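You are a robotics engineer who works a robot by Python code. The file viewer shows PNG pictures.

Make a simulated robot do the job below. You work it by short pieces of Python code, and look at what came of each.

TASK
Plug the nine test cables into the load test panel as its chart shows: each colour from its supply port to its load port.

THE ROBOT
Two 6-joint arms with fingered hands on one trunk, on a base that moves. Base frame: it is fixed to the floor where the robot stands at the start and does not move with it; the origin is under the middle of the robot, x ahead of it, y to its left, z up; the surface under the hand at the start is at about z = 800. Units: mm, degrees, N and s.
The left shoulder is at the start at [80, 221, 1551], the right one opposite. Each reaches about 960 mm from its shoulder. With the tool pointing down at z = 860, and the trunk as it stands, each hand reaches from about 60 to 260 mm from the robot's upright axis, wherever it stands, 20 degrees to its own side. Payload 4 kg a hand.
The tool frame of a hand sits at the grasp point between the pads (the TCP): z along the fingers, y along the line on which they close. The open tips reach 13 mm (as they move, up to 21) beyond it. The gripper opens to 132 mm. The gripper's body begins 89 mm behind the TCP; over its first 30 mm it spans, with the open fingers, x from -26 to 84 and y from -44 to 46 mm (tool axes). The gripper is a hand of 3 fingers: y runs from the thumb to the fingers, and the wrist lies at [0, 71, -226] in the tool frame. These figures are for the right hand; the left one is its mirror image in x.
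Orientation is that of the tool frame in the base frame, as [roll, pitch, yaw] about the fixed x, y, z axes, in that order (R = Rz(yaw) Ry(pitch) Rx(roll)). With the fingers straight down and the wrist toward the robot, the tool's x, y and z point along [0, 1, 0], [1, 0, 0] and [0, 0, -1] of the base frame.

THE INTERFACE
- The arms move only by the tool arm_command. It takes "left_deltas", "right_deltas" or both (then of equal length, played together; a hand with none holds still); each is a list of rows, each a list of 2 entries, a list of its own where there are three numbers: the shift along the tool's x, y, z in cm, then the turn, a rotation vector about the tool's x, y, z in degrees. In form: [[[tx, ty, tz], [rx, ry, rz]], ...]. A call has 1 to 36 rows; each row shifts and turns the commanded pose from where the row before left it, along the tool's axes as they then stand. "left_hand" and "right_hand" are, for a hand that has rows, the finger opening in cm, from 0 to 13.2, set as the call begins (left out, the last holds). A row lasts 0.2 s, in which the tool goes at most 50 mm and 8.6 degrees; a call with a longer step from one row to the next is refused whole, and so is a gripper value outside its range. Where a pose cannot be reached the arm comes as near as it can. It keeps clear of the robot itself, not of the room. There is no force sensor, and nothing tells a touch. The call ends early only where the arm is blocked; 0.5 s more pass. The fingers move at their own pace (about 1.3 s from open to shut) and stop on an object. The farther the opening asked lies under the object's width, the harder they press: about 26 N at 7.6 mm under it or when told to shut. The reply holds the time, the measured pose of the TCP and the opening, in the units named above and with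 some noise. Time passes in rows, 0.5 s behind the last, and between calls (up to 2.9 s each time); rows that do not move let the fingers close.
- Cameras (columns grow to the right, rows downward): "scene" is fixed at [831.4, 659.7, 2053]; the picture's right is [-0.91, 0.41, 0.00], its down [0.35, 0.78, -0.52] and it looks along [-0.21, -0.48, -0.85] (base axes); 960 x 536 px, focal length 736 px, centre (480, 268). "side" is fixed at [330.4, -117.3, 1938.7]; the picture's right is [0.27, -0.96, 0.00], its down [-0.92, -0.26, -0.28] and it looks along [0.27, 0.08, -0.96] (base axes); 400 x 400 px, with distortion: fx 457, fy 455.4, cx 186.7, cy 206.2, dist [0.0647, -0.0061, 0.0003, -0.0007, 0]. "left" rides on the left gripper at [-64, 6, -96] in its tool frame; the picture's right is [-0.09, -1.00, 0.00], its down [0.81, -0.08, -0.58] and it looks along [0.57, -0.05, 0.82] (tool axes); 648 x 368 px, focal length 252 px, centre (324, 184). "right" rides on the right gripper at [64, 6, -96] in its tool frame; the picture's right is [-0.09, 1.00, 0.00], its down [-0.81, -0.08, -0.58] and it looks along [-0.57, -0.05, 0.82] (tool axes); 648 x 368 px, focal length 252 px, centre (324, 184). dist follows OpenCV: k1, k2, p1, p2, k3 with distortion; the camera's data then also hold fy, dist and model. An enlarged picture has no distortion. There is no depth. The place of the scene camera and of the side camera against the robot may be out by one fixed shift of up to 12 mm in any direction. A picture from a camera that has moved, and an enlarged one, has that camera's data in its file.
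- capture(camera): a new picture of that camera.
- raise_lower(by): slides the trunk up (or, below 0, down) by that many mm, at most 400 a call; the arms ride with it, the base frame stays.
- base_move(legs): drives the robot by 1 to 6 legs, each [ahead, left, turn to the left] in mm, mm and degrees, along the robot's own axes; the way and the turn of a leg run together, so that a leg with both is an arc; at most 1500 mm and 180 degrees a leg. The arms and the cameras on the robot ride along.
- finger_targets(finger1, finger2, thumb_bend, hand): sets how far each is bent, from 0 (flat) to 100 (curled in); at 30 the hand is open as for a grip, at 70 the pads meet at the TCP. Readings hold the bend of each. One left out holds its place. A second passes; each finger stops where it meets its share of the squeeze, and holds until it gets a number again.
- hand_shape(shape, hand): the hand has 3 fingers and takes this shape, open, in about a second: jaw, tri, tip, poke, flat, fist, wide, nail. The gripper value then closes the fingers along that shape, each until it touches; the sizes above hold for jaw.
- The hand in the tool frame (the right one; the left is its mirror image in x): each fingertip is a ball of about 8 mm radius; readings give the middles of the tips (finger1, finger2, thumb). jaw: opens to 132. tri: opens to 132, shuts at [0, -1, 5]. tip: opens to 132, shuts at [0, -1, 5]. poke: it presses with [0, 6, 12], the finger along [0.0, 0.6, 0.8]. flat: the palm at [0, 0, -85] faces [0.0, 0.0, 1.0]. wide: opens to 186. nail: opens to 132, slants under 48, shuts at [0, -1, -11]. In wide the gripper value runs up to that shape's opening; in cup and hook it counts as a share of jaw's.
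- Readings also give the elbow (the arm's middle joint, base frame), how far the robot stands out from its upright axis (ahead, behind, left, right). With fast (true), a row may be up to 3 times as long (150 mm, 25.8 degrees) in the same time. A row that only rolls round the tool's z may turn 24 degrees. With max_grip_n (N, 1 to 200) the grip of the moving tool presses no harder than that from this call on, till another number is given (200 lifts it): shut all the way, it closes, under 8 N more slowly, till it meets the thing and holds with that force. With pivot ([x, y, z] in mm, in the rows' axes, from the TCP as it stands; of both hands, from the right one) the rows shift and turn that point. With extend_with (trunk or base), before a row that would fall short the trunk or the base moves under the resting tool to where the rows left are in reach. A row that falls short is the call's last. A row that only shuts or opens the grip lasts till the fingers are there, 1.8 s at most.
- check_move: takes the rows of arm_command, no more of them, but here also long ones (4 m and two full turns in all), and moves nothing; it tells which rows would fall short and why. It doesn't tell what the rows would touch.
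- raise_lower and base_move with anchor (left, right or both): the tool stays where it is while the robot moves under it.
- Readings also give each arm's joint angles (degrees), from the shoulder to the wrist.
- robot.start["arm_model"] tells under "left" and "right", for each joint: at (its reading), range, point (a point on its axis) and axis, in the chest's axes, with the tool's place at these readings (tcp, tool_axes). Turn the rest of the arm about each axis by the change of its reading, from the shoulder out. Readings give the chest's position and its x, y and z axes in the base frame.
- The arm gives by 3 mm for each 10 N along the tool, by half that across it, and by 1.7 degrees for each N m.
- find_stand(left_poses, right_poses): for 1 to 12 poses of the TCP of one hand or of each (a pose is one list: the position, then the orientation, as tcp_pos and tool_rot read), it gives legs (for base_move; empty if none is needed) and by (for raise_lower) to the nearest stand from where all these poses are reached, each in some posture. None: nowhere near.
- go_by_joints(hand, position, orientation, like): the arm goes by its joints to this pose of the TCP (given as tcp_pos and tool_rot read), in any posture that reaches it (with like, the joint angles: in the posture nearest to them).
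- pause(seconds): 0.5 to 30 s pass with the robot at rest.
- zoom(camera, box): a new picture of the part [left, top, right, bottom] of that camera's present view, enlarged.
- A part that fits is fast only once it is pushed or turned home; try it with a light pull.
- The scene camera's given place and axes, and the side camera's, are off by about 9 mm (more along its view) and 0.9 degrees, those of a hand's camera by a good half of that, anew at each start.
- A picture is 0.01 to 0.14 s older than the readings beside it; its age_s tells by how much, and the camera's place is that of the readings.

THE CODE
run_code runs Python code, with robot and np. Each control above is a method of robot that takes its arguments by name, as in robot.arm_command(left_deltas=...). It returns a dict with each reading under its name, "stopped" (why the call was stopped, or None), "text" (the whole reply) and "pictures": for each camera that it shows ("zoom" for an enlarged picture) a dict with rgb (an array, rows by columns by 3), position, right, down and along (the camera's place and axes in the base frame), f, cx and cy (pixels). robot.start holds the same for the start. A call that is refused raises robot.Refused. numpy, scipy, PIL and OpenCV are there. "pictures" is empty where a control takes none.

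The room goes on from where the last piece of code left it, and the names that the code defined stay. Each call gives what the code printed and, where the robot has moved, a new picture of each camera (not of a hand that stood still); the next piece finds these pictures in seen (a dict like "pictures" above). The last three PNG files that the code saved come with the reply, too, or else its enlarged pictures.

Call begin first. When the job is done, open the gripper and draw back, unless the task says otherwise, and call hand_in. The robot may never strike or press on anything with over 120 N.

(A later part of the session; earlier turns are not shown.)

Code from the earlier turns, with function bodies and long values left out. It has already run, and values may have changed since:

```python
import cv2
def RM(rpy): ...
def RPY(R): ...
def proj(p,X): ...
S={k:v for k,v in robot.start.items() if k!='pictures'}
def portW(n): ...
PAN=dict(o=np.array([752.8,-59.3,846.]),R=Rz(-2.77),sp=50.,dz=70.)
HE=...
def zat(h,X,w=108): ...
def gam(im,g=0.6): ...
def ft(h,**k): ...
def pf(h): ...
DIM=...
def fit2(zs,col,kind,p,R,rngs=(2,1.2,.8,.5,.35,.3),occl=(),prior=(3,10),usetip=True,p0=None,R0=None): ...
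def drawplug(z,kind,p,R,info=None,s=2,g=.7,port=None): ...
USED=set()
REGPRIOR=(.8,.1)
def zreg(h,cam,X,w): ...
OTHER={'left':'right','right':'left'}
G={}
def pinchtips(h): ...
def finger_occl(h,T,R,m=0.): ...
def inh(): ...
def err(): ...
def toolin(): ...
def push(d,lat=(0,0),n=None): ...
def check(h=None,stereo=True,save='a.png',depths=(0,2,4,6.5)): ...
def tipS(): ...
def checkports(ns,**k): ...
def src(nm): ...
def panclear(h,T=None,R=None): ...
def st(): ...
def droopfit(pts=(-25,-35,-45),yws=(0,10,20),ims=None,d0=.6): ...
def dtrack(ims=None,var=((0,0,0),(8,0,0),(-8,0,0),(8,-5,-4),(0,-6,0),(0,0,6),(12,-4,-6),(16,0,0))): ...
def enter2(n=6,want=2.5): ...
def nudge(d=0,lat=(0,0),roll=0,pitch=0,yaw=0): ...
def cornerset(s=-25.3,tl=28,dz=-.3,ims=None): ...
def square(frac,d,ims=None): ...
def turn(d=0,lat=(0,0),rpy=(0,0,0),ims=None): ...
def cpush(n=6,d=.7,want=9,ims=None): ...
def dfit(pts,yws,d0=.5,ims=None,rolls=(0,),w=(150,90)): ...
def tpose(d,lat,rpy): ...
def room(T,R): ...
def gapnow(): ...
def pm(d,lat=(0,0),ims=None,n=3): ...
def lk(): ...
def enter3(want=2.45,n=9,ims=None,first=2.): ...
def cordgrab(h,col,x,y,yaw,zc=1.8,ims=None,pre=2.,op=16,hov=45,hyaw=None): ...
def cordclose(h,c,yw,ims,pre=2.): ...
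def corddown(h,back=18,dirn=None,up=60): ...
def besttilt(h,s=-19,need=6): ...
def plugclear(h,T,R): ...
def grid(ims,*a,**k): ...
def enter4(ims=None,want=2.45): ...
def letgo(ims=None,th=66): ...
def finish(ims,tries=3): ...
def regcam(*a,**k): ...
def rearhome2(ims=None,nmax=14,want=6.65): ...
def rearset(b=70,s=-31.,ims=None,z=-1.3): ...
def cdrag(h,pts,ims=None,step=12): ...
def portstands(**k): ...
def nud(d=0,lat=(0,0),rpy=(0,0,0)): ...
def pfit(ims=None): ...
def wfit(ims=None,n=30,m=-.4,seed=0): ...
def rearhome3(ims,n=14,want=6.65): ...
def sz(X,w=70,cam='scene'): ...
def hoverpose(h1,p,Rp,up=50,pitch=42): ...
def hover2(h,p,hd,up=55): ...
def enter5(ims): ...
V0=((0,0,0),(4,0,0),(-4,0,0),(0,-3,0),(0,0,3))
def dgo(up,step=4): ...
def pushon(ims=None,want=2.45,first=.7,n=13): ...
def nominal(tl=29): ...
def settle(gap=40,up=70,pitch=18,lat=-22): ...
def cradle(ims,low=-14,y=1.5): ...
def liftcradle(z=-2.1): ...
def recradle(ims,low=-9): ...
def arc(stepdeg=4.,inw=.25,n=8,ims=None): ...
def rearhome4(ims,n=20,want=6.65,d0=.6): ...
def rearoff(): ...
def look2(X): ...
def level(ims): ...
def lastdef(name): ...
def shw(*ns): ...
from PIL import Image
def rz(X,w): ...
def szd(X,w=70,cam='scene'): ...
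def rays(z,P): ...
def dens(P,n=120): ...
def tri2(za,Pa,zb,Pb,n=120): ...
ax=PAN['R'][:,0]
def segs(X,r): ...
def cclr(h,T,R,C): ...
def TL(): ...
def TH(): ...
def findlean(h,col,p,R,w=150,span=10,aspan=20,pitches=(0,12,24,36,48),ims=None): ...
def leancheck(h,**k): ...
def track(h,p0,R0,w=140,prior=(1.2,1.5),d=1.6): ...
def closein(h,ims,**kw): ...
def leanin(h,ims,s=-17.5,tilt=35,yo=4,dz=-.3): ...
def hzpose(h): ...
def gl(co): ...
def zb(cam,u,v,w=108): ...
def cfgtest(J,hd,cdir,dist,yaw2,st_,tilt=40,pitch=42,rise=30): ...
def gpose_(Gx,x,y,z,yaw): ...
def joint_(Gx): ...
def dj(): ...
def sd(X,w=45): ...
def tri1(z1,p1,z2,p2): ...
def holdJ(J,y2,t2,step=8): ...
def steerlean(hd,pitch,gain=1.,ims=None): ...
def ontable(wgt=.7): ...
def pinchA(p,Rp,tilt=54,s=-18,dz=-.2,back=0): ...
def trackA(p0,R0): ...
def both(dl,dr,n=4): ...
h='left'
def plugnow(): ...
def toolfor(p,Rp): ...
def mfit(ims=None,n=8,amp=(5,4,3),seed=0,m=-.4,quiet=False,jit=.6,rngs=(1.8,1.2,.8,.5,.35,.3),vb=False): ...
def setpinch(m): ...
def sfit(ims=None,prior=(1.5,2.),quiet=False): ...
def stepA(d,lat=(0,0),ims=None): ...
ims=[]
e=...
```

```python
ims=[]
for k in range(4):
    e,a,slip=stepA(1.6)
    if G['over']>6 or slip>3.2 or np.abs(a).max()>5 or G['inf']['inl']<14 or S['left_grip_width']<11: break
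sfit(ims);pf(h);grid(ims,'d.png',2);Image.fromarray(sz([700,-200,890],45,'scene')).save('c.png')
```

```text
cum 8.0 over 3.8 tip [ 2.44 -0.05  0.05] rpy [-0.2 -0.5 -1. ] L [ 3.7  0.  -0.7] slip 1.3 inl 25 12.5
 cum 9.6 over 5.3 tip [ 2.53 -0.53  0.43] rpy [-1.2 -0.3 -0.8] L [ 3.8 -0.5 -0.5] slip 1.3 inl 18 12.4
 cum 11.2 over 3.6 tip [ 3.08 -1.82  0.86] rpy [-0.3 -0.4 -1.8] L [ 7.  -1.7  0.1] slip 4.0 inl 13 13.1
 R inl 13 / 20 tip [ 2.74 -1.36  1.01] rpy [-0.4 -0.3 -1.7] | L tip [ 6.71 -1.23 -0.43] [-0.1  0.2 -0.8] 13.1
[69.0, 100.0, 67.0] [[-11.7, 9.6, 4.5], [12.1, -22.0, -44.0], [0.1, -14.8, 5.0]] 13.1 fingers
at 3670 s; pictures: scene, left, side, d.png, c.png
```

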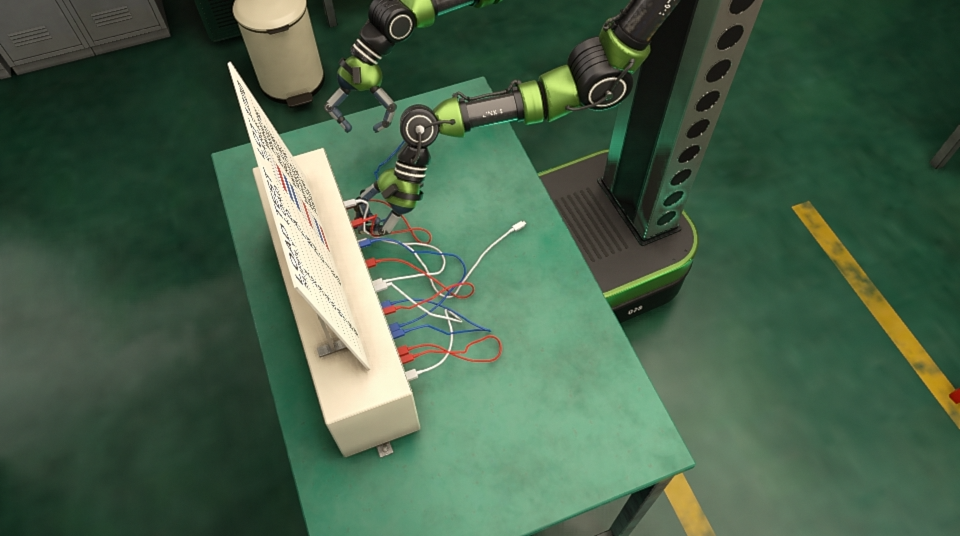

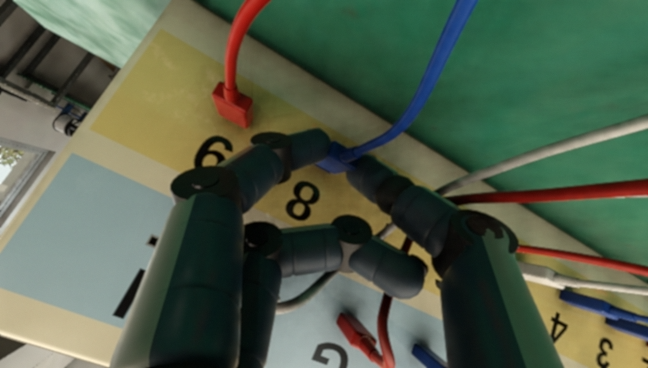

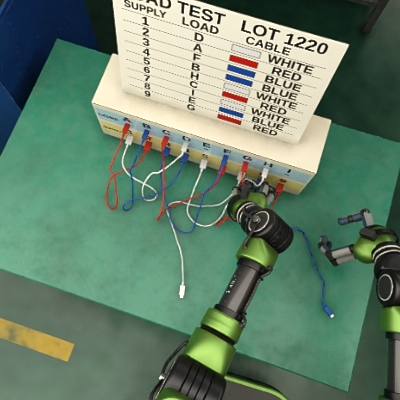

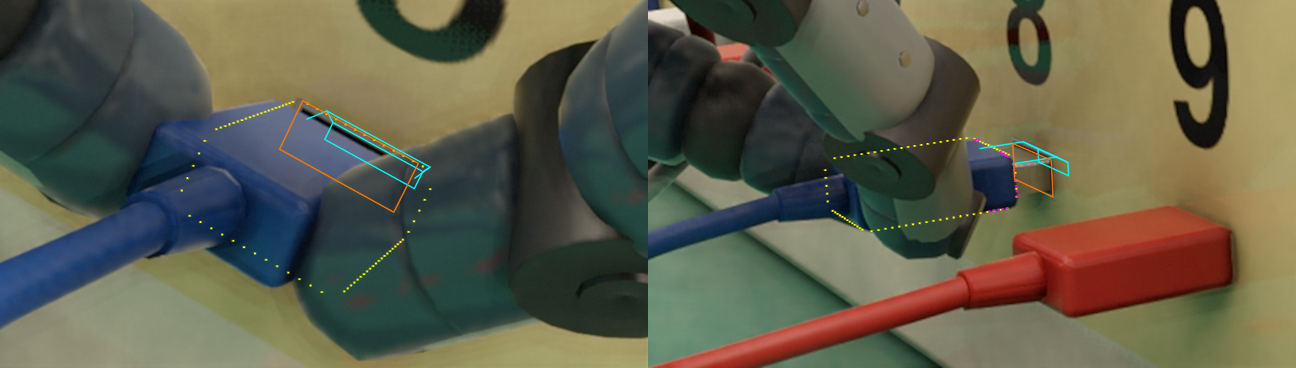

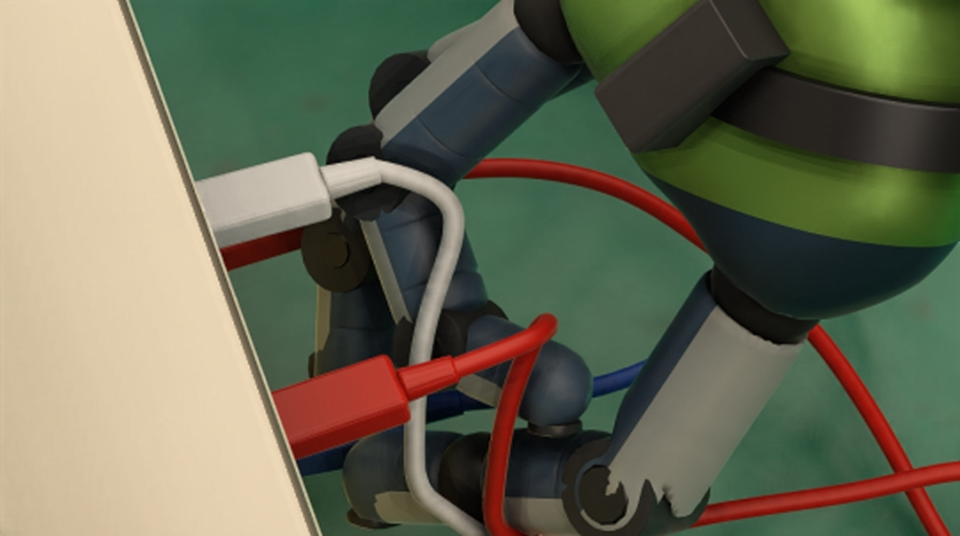

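```python
push(-1.5,(-1.5,0),n=3);G['cum']-=1.5;G['lat']=G['lat']+[-1.5,0]
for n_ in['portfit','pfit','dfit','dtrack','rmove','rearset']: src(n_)
print(V0)
```

```text
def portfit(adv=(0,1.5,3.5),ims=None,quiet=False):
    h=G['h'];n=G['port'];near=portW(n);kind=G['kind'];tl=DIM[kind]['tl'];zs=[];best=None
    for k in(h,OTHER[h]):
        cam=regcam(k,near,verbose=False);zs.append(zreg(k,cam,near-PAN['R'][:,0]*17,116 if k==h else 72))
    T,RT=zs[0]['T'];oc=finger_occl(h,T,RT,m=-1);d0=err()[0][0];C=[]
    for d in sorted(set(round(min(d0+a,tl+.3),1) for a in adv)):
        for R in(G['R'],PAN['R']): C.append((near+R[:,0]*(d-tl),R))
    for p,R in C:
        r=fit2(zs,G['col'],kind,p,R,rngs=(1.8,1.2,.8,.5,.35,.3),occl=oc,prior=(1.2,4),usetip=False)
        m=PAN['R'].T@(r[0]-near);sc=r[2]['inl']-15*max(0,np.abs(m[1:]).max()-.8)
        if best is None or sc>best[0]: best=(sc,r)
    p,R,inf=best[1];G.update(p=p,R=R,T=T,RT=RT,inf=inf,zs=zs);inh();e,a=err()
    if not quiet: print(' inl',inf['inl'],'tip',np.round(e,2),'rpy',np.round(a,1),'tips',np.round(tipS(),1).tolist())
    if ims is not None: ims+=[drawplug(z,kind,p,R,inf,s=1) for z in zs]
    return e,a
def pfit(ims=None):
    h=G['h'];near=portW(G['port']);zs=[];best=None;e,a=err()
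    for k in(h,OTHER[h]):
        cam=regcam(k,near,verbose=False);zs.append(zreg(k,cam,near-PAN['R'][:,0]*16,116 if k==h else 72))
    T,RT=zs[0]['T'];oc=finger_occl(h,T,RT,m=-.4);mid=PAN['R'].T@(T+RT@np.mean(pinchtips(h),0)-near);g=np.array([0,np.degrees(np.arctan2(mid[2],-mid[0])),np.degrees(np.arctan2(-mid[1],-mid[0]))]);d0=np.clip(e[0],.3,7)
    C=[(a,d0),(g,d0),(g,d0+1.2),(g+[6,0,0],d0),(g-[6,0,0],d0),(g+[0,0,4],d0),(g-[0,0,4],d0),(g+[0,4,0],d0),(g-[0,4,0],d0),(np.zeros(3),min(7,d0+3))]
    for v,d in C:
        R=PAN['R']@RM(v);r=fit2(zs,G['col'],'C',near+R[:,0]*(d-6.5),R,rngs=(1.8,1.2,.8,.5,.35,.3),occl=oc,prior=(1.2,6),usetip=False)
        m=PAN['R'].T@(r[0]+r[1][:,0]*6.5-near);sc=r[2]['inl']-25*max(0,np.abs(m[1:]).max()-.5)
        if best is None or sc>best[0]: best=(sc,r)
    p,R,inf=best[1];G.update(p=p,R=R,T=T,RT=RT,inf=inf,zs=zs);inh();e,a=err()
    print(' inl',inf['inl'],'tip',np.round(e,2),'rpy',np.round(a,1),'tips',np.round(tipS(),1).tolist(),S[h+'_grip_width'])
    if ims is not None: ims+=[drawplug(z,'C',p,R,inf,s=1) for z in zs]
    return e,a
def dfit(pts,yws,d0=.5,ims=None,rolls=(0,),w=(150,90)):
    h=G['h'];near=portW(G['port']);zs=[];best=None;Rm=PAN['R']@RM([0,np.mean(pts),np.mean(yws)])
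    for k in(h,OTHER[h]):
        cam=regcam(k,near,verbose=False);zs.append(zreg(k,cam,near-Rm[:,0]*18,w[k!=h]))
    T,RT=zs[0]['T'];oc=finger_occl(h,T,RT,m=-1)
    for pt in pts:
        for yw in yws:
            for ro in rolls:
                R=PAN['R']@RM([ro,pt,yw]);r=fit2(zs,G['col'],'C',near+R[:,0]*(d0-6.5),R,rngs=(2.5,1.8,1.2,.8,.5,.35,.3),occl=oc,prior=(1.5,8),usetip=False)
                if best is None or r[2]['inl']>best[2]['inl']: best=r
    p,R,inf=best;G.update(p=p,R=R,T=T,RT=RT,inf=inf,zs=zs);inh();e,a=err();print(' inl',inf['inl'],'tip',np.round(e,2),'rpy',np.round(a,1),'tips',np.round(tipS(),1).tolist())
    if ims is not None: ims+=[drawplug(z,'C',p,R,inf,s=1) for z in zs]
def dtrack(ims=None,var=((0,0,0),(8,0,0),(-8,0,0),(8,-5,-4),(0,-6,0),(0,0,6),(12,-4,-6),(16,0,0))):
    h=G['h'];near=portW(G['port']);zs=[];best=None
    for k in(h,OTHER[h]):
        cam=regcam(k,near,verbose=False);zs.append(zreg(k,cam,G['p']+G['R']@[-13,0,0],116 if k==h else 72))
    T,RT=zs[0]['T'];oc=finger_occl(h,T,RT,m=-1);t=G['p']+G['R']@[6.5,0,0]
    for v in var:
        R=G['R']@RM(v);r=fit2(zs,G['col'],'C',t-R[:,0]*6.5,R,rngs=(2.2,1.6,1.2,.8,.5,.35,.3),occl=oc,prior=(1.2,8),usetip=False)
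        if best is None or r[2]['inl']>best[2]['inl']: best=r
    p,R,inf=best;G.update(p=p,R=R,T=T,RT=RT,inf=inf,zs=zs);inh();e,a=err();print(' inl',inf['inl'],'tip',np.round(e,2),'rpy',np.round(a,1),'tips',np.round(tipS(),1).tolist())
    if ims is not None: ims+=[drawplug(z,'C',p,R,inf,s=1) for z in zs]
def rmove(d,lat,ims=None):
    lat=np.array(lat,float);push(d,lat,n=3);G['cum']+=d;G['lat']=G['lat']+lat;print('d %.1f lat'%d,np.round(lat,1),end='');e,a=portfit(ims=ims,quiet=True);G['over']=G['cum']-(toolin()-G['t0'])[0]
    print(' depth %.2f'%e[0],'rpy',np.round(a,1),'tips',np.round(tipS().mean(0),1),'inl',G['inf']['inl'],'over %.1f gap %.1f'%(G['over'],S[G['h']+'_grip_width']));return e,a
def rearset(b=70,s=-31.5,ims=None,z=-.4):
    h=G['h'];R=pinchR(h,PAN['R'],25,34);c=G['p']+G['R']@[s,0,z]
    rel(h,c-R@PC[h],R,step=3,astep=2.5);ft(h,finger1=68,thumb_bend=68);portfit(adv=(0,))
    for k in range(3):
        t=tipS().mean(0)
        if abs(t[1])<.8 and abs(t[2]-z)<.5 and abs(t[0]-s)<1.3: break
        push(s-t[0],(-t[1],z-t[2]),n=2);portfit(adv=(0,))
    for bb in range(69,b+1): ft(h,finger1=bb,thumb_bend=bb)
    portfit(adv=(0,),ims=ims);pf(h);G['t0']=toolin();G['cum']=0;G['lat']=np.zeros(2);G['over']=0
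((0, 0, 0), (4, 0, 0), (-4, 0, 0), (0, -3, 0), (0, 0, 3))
at 3671 s; pictures: scene, side
```

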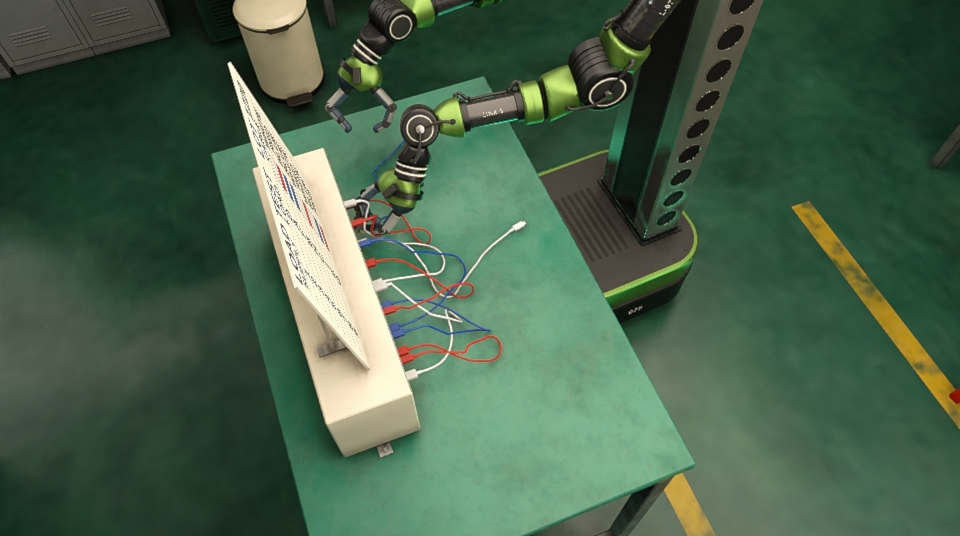

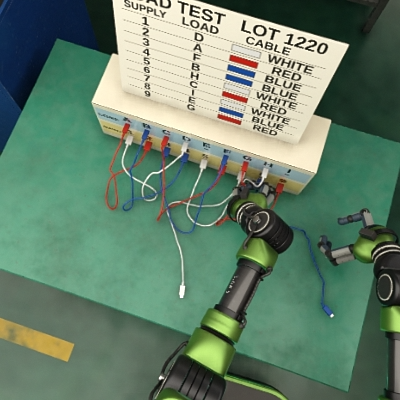

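```python
from scipy.optimize import minimize
def bluem(rgb):
    f=cv2.GaussianBlur(rgb,(0,0),1.2).astype(np.float32)+1;s=f.sum(2);b=f[...,2]/s
    return (b>.485)&(f[...,2]>45),(b<.40)&(s>210)
def hullpts(kd):
    D=DIM[kd];W,H,L,r=D['W']/2,D['H']/2,D['L'],D['r']*.45;B=[]
    for x,dx in((0,-r),(-L,r)):
        for sy in(-1,1):
            for sz_ in(-1,1): B+=[(x+dx,sy*W,sz_*(H-r)),(x+dx,sy*(W-r),sz_*H),(x,sy*(W-r),sz_*(H-r))]
    t=np.linspace(0,2*np.pi,12,endpoint=False);Sv=np.r_[np.c_[t*0-L,3.1*np.cos(t),3.1*np.sin(t)],np.c_[t*0-36,2.4*np.cos(t),2.4*np.sin(t)]]
    return np.array(B),Sv
def afit(ims=None,starts=None,quiet=False):
    h=G['h'];kd=G['kind'];tl=DIM[kd]['tl'];near=portW(G['port']);zs=[zreg(k,regcam(k,near,verbose=False),near-PAN['R'][:,0]*19,116 if k==h else 72) for k in(h,OTHER[h])];Wm=[]
    for z in zs:
        b,bg=bluem(z['rgb']);Wm.append(b*1.-bg*1.2-(~b&~bg)*.12)
    B,Sv=hullpts(kd)
    def pr(x):
        R=PAN['R']@RM([x[3],x[2],x[1]]);return near+PAN['R']@[0,x[4],x[5]]+R[:,0]*(x[0]-tl),R
    def cost(x):
        p,R=pr(x);c=0
        for z,w,k in zip(zs,Wm,(1,2.2)):
            m=np.zeros(w.shape,np.uint8)
            for P in(B,Sv): cv2.fillConvexPoly(m,cv2.convexHull((proj(z,p+P@R.T)*8-4).astype(np.int32)),255,cv2.LINE_AA,3)
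            c-=k*(m*w).sum()/255
        return c+6*x[3]**2+500*(x[4]**2+x[5]**2)
    x0=G.get('ax',np.array([2.5,0,0,0,0,0.]));C=[x0+[a,b,0,0,0,0] for a in(0,2,4) for b in(-6,-3,0,3,6)] if starts is None else starts
    C=sorted(C,key=cost)[:2];rs=[minimize(cost,c,method='Nelder-Mead',options=dict(initial_simplex=np.vstack([c,c+np.diag([.8,2,2,2,.3,.3])]),xatol=.04,fatol=2,maxfev=350)) for c in C]
    x=min(rs,key=lambda r:r.fun).x;G['ax']=x;p,R=pr(x);T,RT=zs[0]['T'];G.update(p=p,R=R,T=T,RT=RT,zs=zs);inh()
    if not quiet: print(' depth %.2f yaw %.1f pitch %.1f roll %.1f'%tuple(x[:4]),np.round(x[4:],1),'tips',np.round(tipS(),1).tolist(),S[h+'_bend'],S[h+'_grip_width'])
    if ims is not None: ims+=[drawplug(z,kd,p,R,None,s=1) for z in zs]
    G['Wm']=Wm;return x
import time;t_=time.time();G['ax']=np.array([2.5,-8,0,0,0,0.]);ims=[];afit(ims);print(time.time()-t_)
ims+=[np.repeat(((w+1.2)*115).astype(np.uint8)[::-1,::-1,None],3,2) for w in G['Wm']];grid(ims,'d.png',2)
```

```text
depth 3.79 yaw -1.0 pitch 1.0 roll -6.7 [-0.  -0.5] tips [[-16.7, -15.2, -1.4], [-15.3, 13.1, 1.2]] [66.0, 100.0, 69.0] 12.3
12.746296167373657
at 3671 s; pictures: d.png
```

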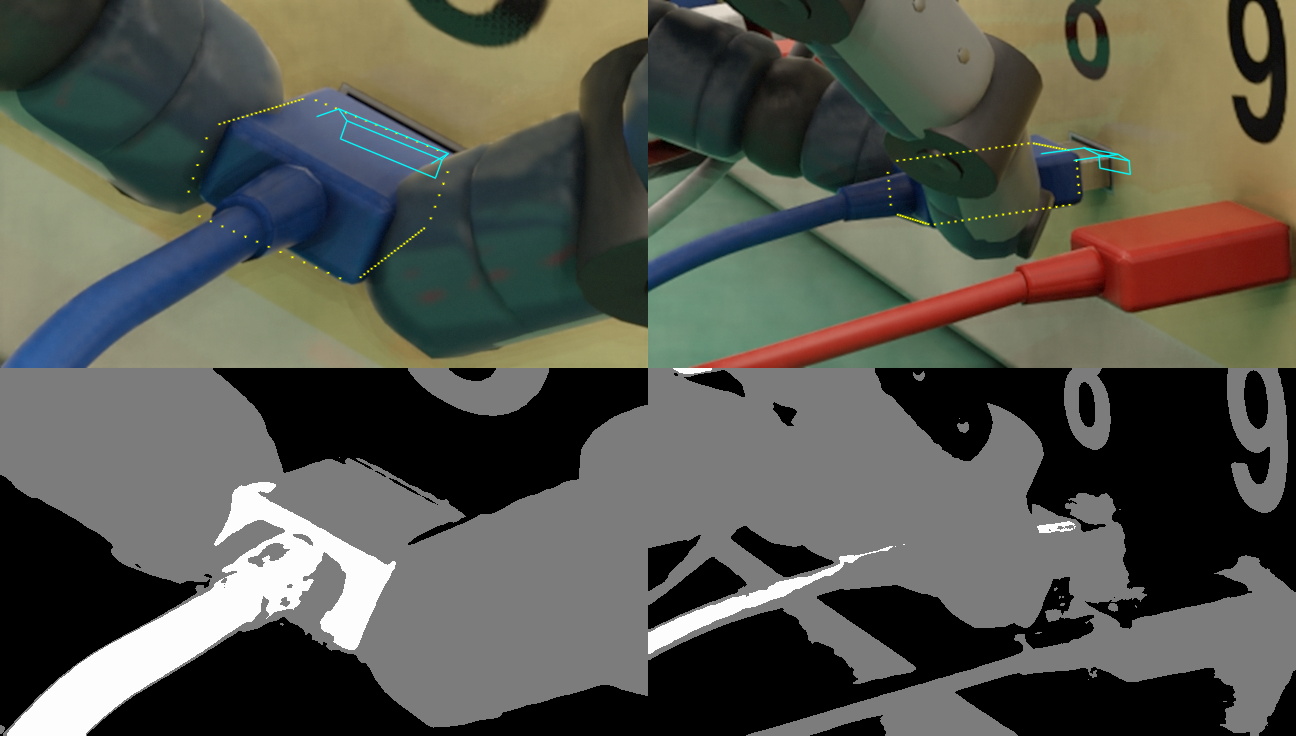

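```python
def bluem(rgb):
    f=cv2.GaussianBlur(rgb,(0,0),1.2).astype(np.float32);d=(f[...,2]-np.maximum(f[...,0],f[...,1]))/(f[...,2]+10)
    return d>.17,(f[...,1]-f[...,2]>9)&(f[...,1]>62)&(f[...,0]>.5*f[...,1])
G['ax']=np.array([2.5,-2,0,0,0,0.]);ims=[];afit(ims,starts=[G['ax'],G['ax']+[1,1,0,0,0,0]])
ims+=[np.repeat(((w+1.2)*115).astype(np.uint8)[::-1,::-1,None],3,2) for w in G['Wm']];grid(ims,'d.png',2)
```

```text
depth 3.86 yaw -0.7 pitch -0.0 roll -4.8 [0.  0.3] tips [[-16.8, -15.1, -1.2], [-15.3, 13.2, 0.4]] [66.0, 100.0, 69.0] 12.3
at 3671 s; pictures: d.png
```

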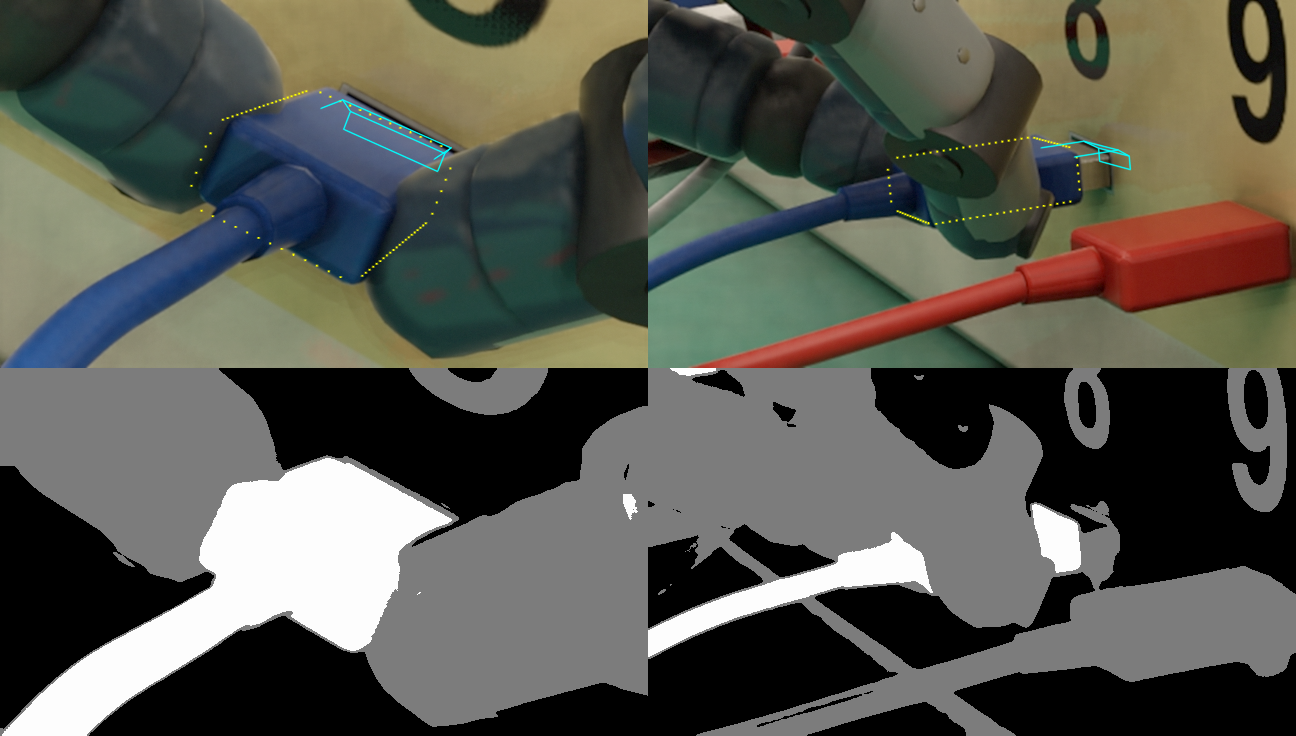

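```python
def afit(ims=None,starts=None,quiet=False):
    h=G['h'];kd=G['kind'];tl=DIM[kd]['tl'];near=portW(G['port']);zs=[zreg(k,regcam(k,near,verbose=False),near-PAN['R'][:,0]*19,116 if k==h else 72) for k in(h,OTHER[h])];Wm=[]
    for z,nw in zip(zs,(.4,.15)):
        b,bg=bluem(z['rgb']);Wm.append(cv2.resize((b*1.-bg*1.2-(~b&~bg)*nw).astype(np.float32),None,fx=.5,fy=.5,interpolation=cv2.INTER_AREA))
    B,Sv=hullpts(kd)
    def pr(x):
        R=PAN['R']@RM([0,x[2],x[1]]);return near+PAN['R']@[0,x[3],x[4]]+R[:,0]*(x[0]-tl),R
    def cost(x):
        p,R=pr(x);c=0
        for z,w,k in zip(zs,Wm,(1,2.2)):
            m=np.zeros(w.shape,np.uint8)
            for P in(B,Sv): cv2.fillConvexPoly(m,cv2.convexHull((proj(z,p+P@R.T)*8-8).astype(np.int32)),255,cv2.LINE_AA,4)
            c-=k*float(np.vdot(m.astype(np.float32),w))/255
        return c+150*(x[3]**2+x[4]**2)
    x0=G['ax'][:5];C=[x0+[a,b,c,0,0] for a in(0,1.5,3,5) for b in(-6,-3,0,3,6) for c in(-3,0,3)]
    C=sorted(C,key=cost)[:2];rs=[minimize(cost,c,method='Nelder-Mead',options=dict(initial_simplex=np.vstack([c,c+np.diag([.8,2,2,.3,.3])]),xatol=.04,fatol=.5,maxfev=260)) for c in C]
    x=min(rs,key=lambda r:r.fun).x;G['ax']=x;p,R=pr(x);T,RT=zs[0]['T'];G.update(p=p,R=R,T=T,RT=RT,zs=zs);inh()
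    if not quiet: print(' depth %.2f yaw %.1f pitch %.1f'%tuple(x[:3]),np.round(x[3:],1),'pinch',np.round(tipS().mean(0),1),S[h+'_bend'],S[h+'_grip_width'])
    if ims is not None: ims+=[drawplug(z,kd,p,R,None,s=1) for z in zs]
    return x
G['ax']=np.array([3.5,0,0,0,0.]);x=afit()
def stepB(d,lat=(0,0),ims=None):
    push(d,lat,n=2);G['cum']+=d;G['lat']=G['lat']+lat;x=afit(ims,quiet=True);G['over']=G['cum']-(toolin()-G['t0'])[0]
    print(' d %.1f'%d,np.round(lat,1),'over %.1f depth %.2f yaw %.1f pitch %.1f'%(G['over'],*x[:3]),'pinch',np.round(tipS().mean(0),1),S['left_bend'],S['left_grip_width']);return x
for k in range(5):
    lat=np.array([np.clip(x[1]*.25,-1.5,1.5)*(abs(x[1])>1.5),np.clip(-x[2]*.2,-1,1)*(abs(x[2])>1.5)])
    x=stepB(1.2 if np.abs(lat).max()<.9 else .4,lat);t=tipS().mean(0)
    if G['over']>6.5 or np.abs(x[1:3]).max()>7 or t[0]>-12.5 or S['left_grip_width']<10.8 or x[0]>8.9: break
ims=[drawplug(z,'A',G['p'],G['R'],None,s=1) for z in G['zs']];grid(ims,'d.png',2)
```

```text
depth 3.86 yaw 0.0 pitch 0.6 [0.2 0.3] pinch [-16.   -0.8  -0.6] [66.0, 100.0, 69.0] 12.3
 d 1.2 [ 0. -0.] over 3.6 depth 3.77 yaw 1.5 pitch 0.1 pinch [-15.8  -0.7  -0.8] [66.0, 100.0, 69.0] 12.3
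 d 1.2 [ 0.4 -0. ] over 4.7 depth 3.76 yaw 1.2 pitch 1.0 pinch [-15.7  -0.8  -0.8] [66.0, 100.0, 69.0] 12.3
 d 1.2 [ 0. -0.] over 5.8 depth 4.55 yaw -2.3 pitch 0.4 pinch [-16.4  -0.2  -0.5] [66.0, 100.0, 69.0] 12.0
 d 1.2 [-0.6 -0. ] over 6.8 depth 4.15 yaw -0.5 pitch 0.9 pinch [-15.8  -0.3  -1.2] [66.0, 100.0, 69.0] 12.0
at 3673 s; pictures: scene, side, d.png
```

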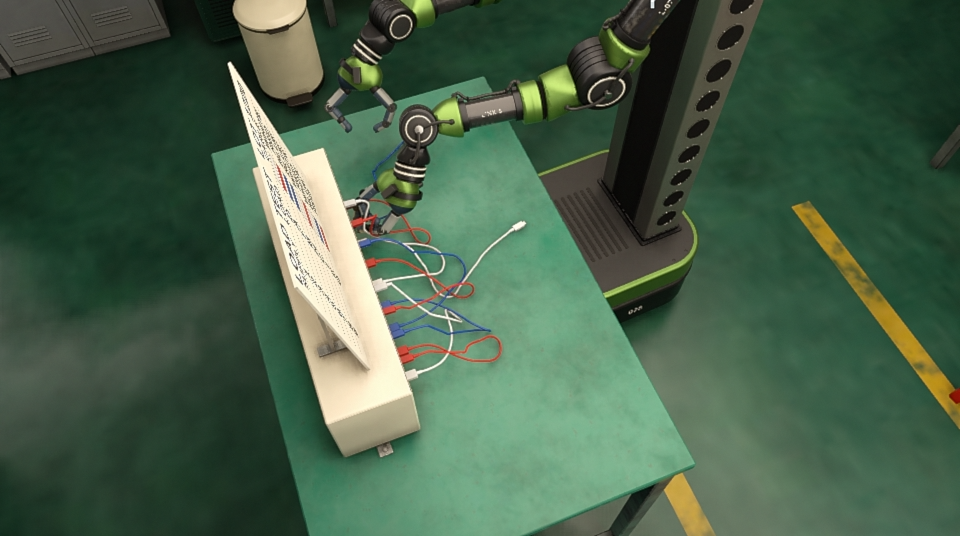

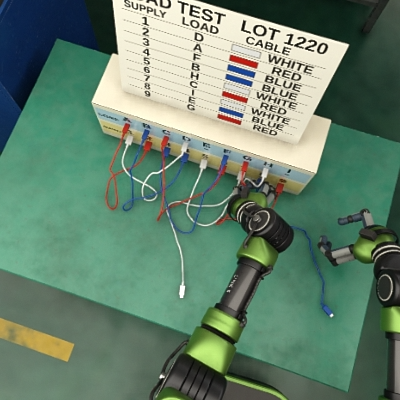

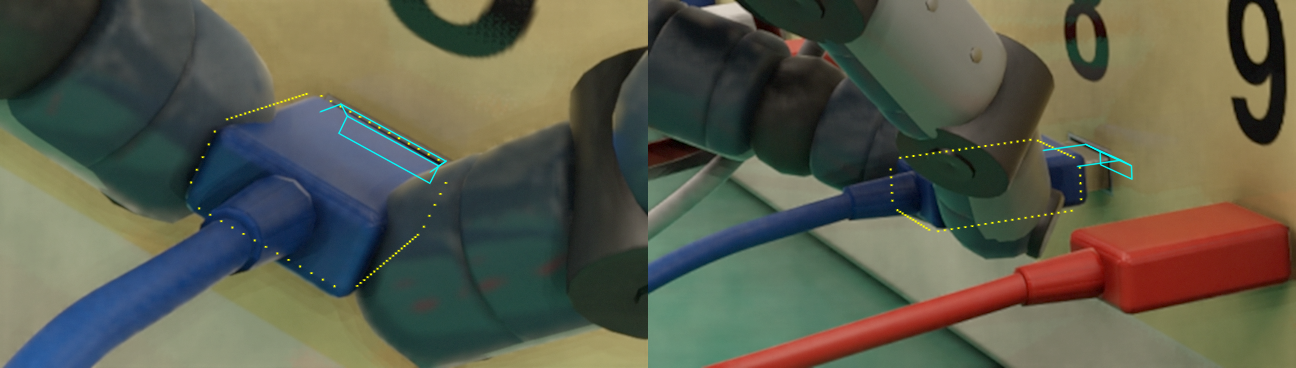

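```python
print(plugclear(h,G['T'],G['RT']),panclear(h))
i0=sz([705,-200,905],32,'scene')
x=stepB(.3,np.array([0,.9]));x=stepB(1.0,np.array([0,.2]))
ims=[drawplug(z,'A',G['p'],G['R'],None,s=1) for z in G['zs']];grid(ims,'d.png',2)
zH=zat('right',portW('H')-ax*30,150);grid([cv2.resize(i0,(648,368)),gam(zH['rgb'])[::-1,::-1]],'c.png',2)
```

```text
[(-1, 'H', 8, 56.0), (19, 'G', 14, 60.0)] (np.float64(12.1), 0)
 d 0.3 [0.  0.9] over 7.0 depth 4.23 yaw -0.3 pitch 0.8 pinch [-15.7  -0.3  -1.2] [66.0, 100.0, 69.0] 12.0
 d 1.0 [0.  0.2] over 4.5 depth 8.06 yaw 0.7 pitch 2.7 pinch [-16.1  -0.4  -0.6] [66.0, 100.0, 69.0] 12.0
at 3675 s; pictures: scene, side, d.png, c.png
```

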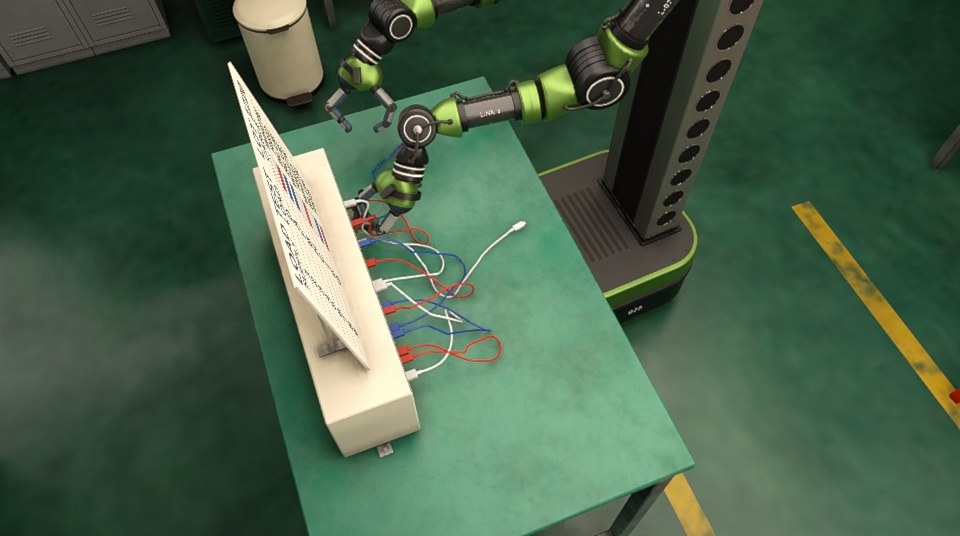

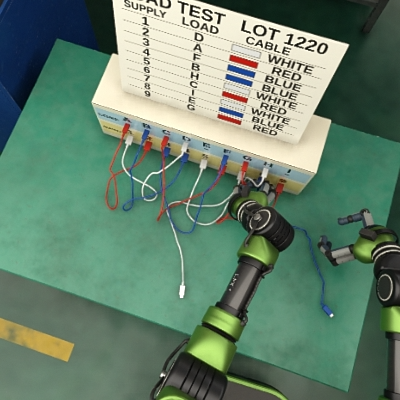

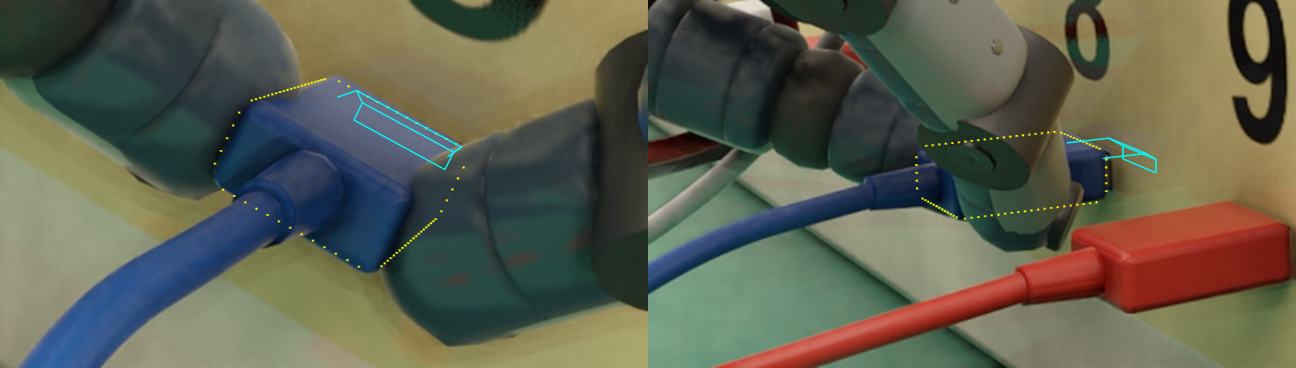

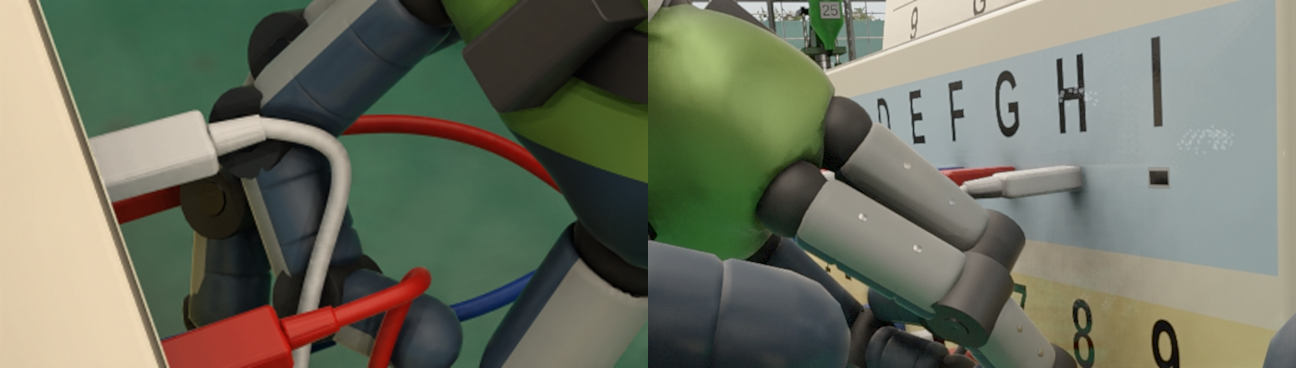

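```python
for k in range(4):
    lat=np.array([np.clip(x[1]*.25,-1.5,1.5)*(abs(x[1])>1.5),np.clip(-x[2]*.25,-1,1)*(abs(x[2])>1.5)])
    x=stepB(1.1,lat)
    if G['over']>7 or np.abs(x[1:3]).max()>7 or tipS().mean(0)[0]>-12.5 or (x[0]>8.9 and G['over']>5.8): break
ims=[drawplug(z,'A',G['p'],G['R'],None,s=1) for z in G['zs']];grid(ims,'d.png',2);print(G['lat'],G['over'])
```

```text
d 1.1 [ 0.  -0.7] over 5.8 depth 8.83 yaw 0.1 pitch 2.0 pinch [-17.   -0.5  -0.4] [66.0, 100.0, 69.0] 12.4
 d 1.1 [ 0.  -0.5] over 5.7 depth 8.73 yaw 0.6 pitch 1.8 pinch [-15.5  -1.1  -0.5] [66.0, 100.0, 69.0] 12.4
 d 1.1 [ 0.  -0.4] over 6.2 depth 9.14 yaw 1.3 pitch 0.6 pinch [-15.4  -1.   -0.6] [66.0, 100.0, 69.0] 12.4
[-1.69 -0.53] 6.231580224290681
at 3677 s; pictures: scene, side, d.png
```

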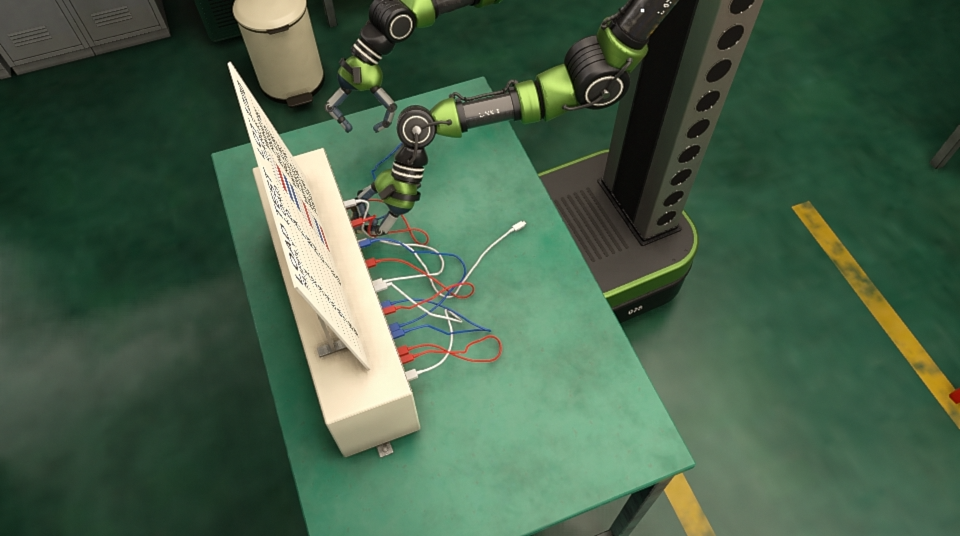

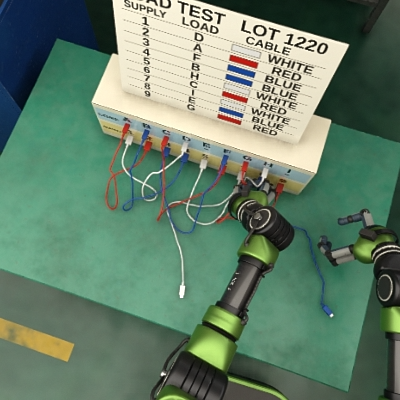

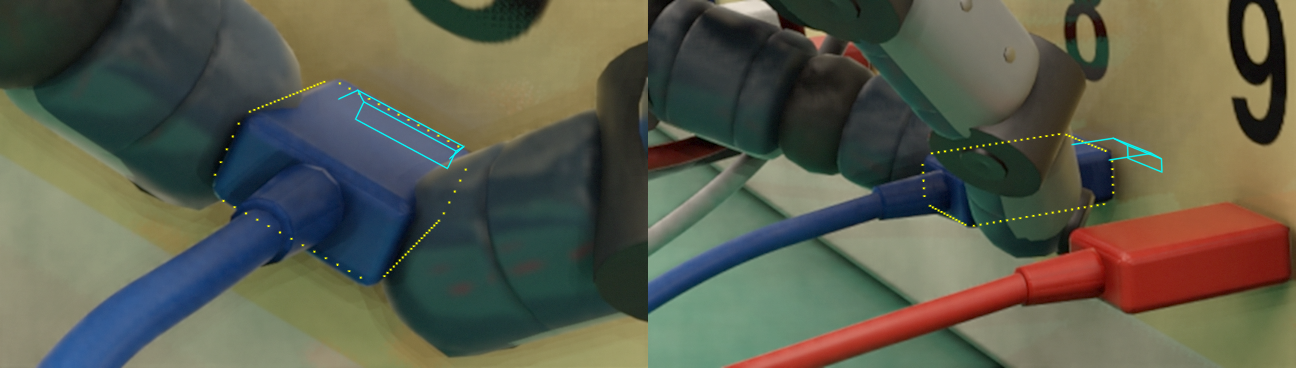

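```python
x=stepB(1.0,np.array([.3,0]))
push(-(G['over']-1.2),(.8,.3),n=4);x=afit()
ft(h,finger1=65,thumb_bend=66);ft(h,finger1=62,thumb_bend=63);USED.add('8')
push(-12,(0,4),n=4);push(-22,(-2,12),n=5)
ims=check(depths=(0,1.5,3),save=None);grid(ims,'d.png',2)
Image.fromarray(sz([680,-200,870],70,'scene')).save('c.png')
```

```text
d 1.0 [0.3 0. ] over 6.3 depth 9.63 yaw 0.8 pitch 0.1 pinch [-15.   -1.1  -0.5] [66.0, 100.0, 69.0] 12.4
 depth 9.50 yaw 0.3 pitch 0.4 [0.2 0. ] pinch [-16.1  -1.    0.2] [66.0, 100.0, 69.0] 12.2
 port 8 free fit 127 114 0.045 tip rel. port (in,left,up) [ 7.39 -0.61  0.24] rpy [0.37 0.46 0.47]
at 3683 s; pictures: scene, left, side, d.png, c.png
```

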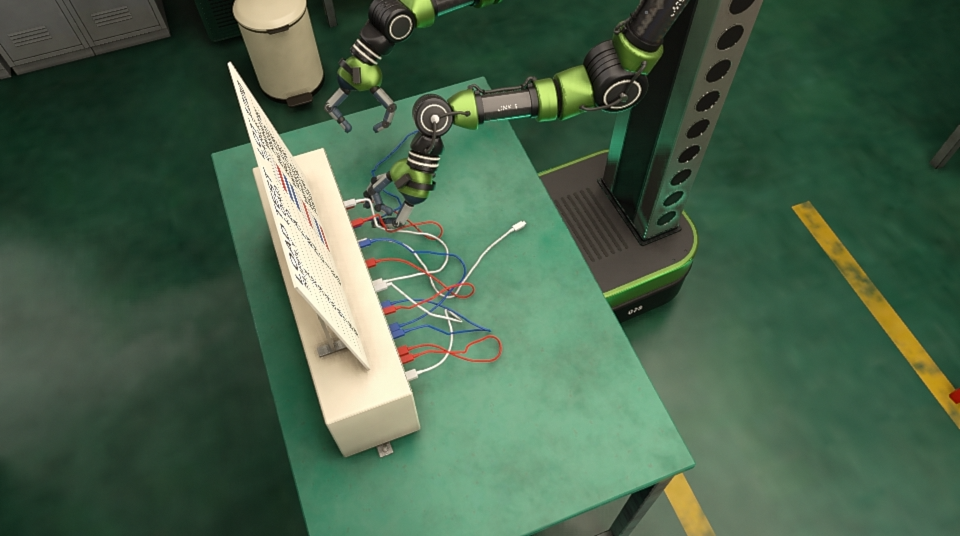

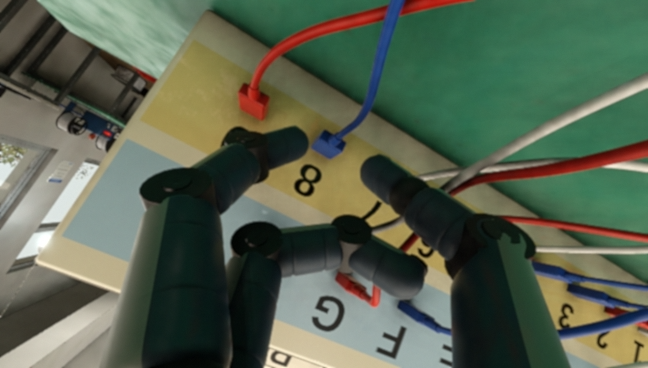

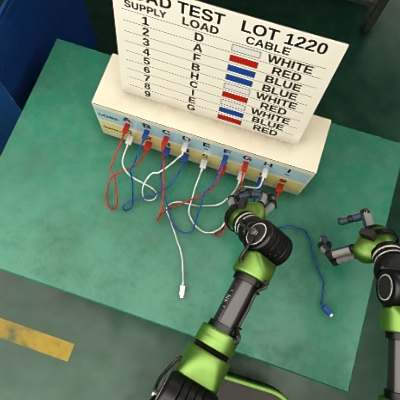

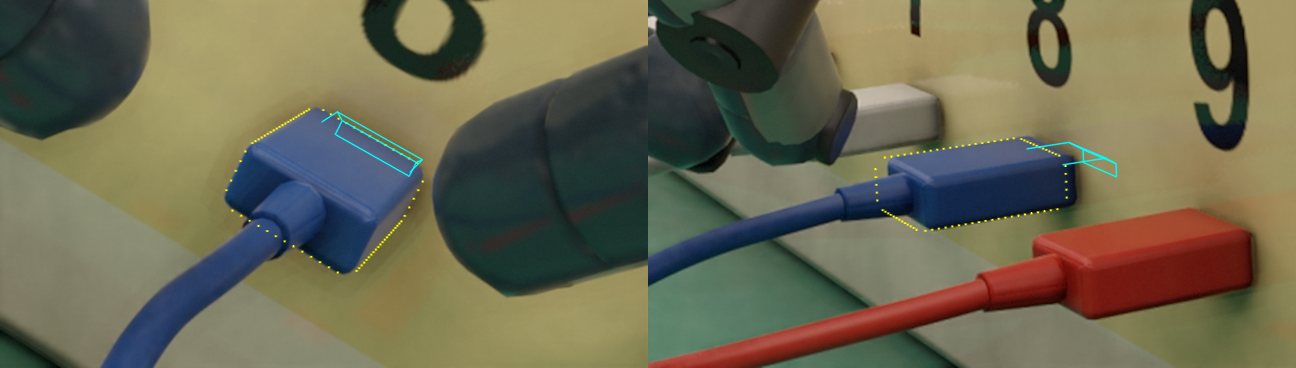

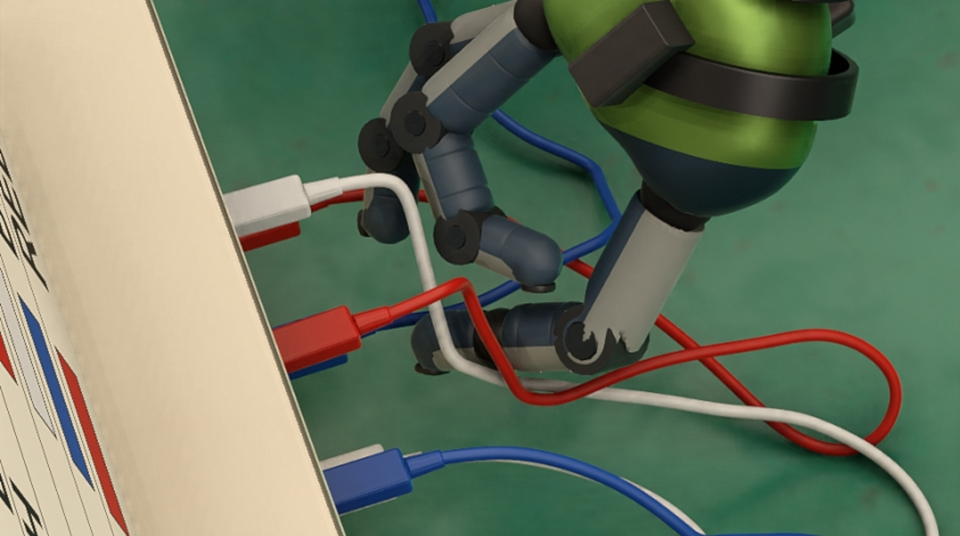

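```python
push(-22,(-22,14),n=5);push(-14,(-14,22),n=4)
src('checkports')
G['ax']=np.array([8.,0,0,0,0]);ims=[];afit(ims);grid(ims,'d.png',2)
checkports('789GH')
```

```text
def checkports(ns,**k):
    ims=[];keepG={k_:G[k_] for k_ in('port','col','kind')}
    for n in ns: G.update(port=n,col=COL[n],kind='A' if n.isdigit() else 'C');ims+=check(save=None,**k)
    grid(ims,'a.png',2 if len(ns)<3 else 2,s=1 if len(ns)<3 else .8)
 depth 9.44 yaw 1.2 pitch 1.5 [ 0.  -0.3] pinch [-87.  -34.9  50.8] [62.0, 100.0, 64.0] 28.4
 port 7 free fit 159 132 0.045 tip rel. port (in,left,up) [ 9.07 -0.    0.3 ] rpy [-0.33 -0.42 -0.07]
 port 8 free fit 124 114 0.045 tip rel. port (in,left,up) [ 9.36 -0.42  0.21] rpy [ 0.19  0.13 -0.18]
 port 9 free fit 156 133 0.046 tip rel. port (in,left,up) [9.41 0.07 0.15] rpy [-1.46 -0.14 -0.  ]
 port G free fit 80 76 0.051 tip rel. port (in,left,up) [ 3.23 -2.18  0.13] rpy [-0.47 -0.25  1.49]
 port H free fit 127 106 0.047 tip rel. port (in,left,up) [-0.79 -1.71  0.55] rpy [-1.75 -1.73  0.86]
at 3686 s; pictures: scene, left, side, d.png, a.png
```

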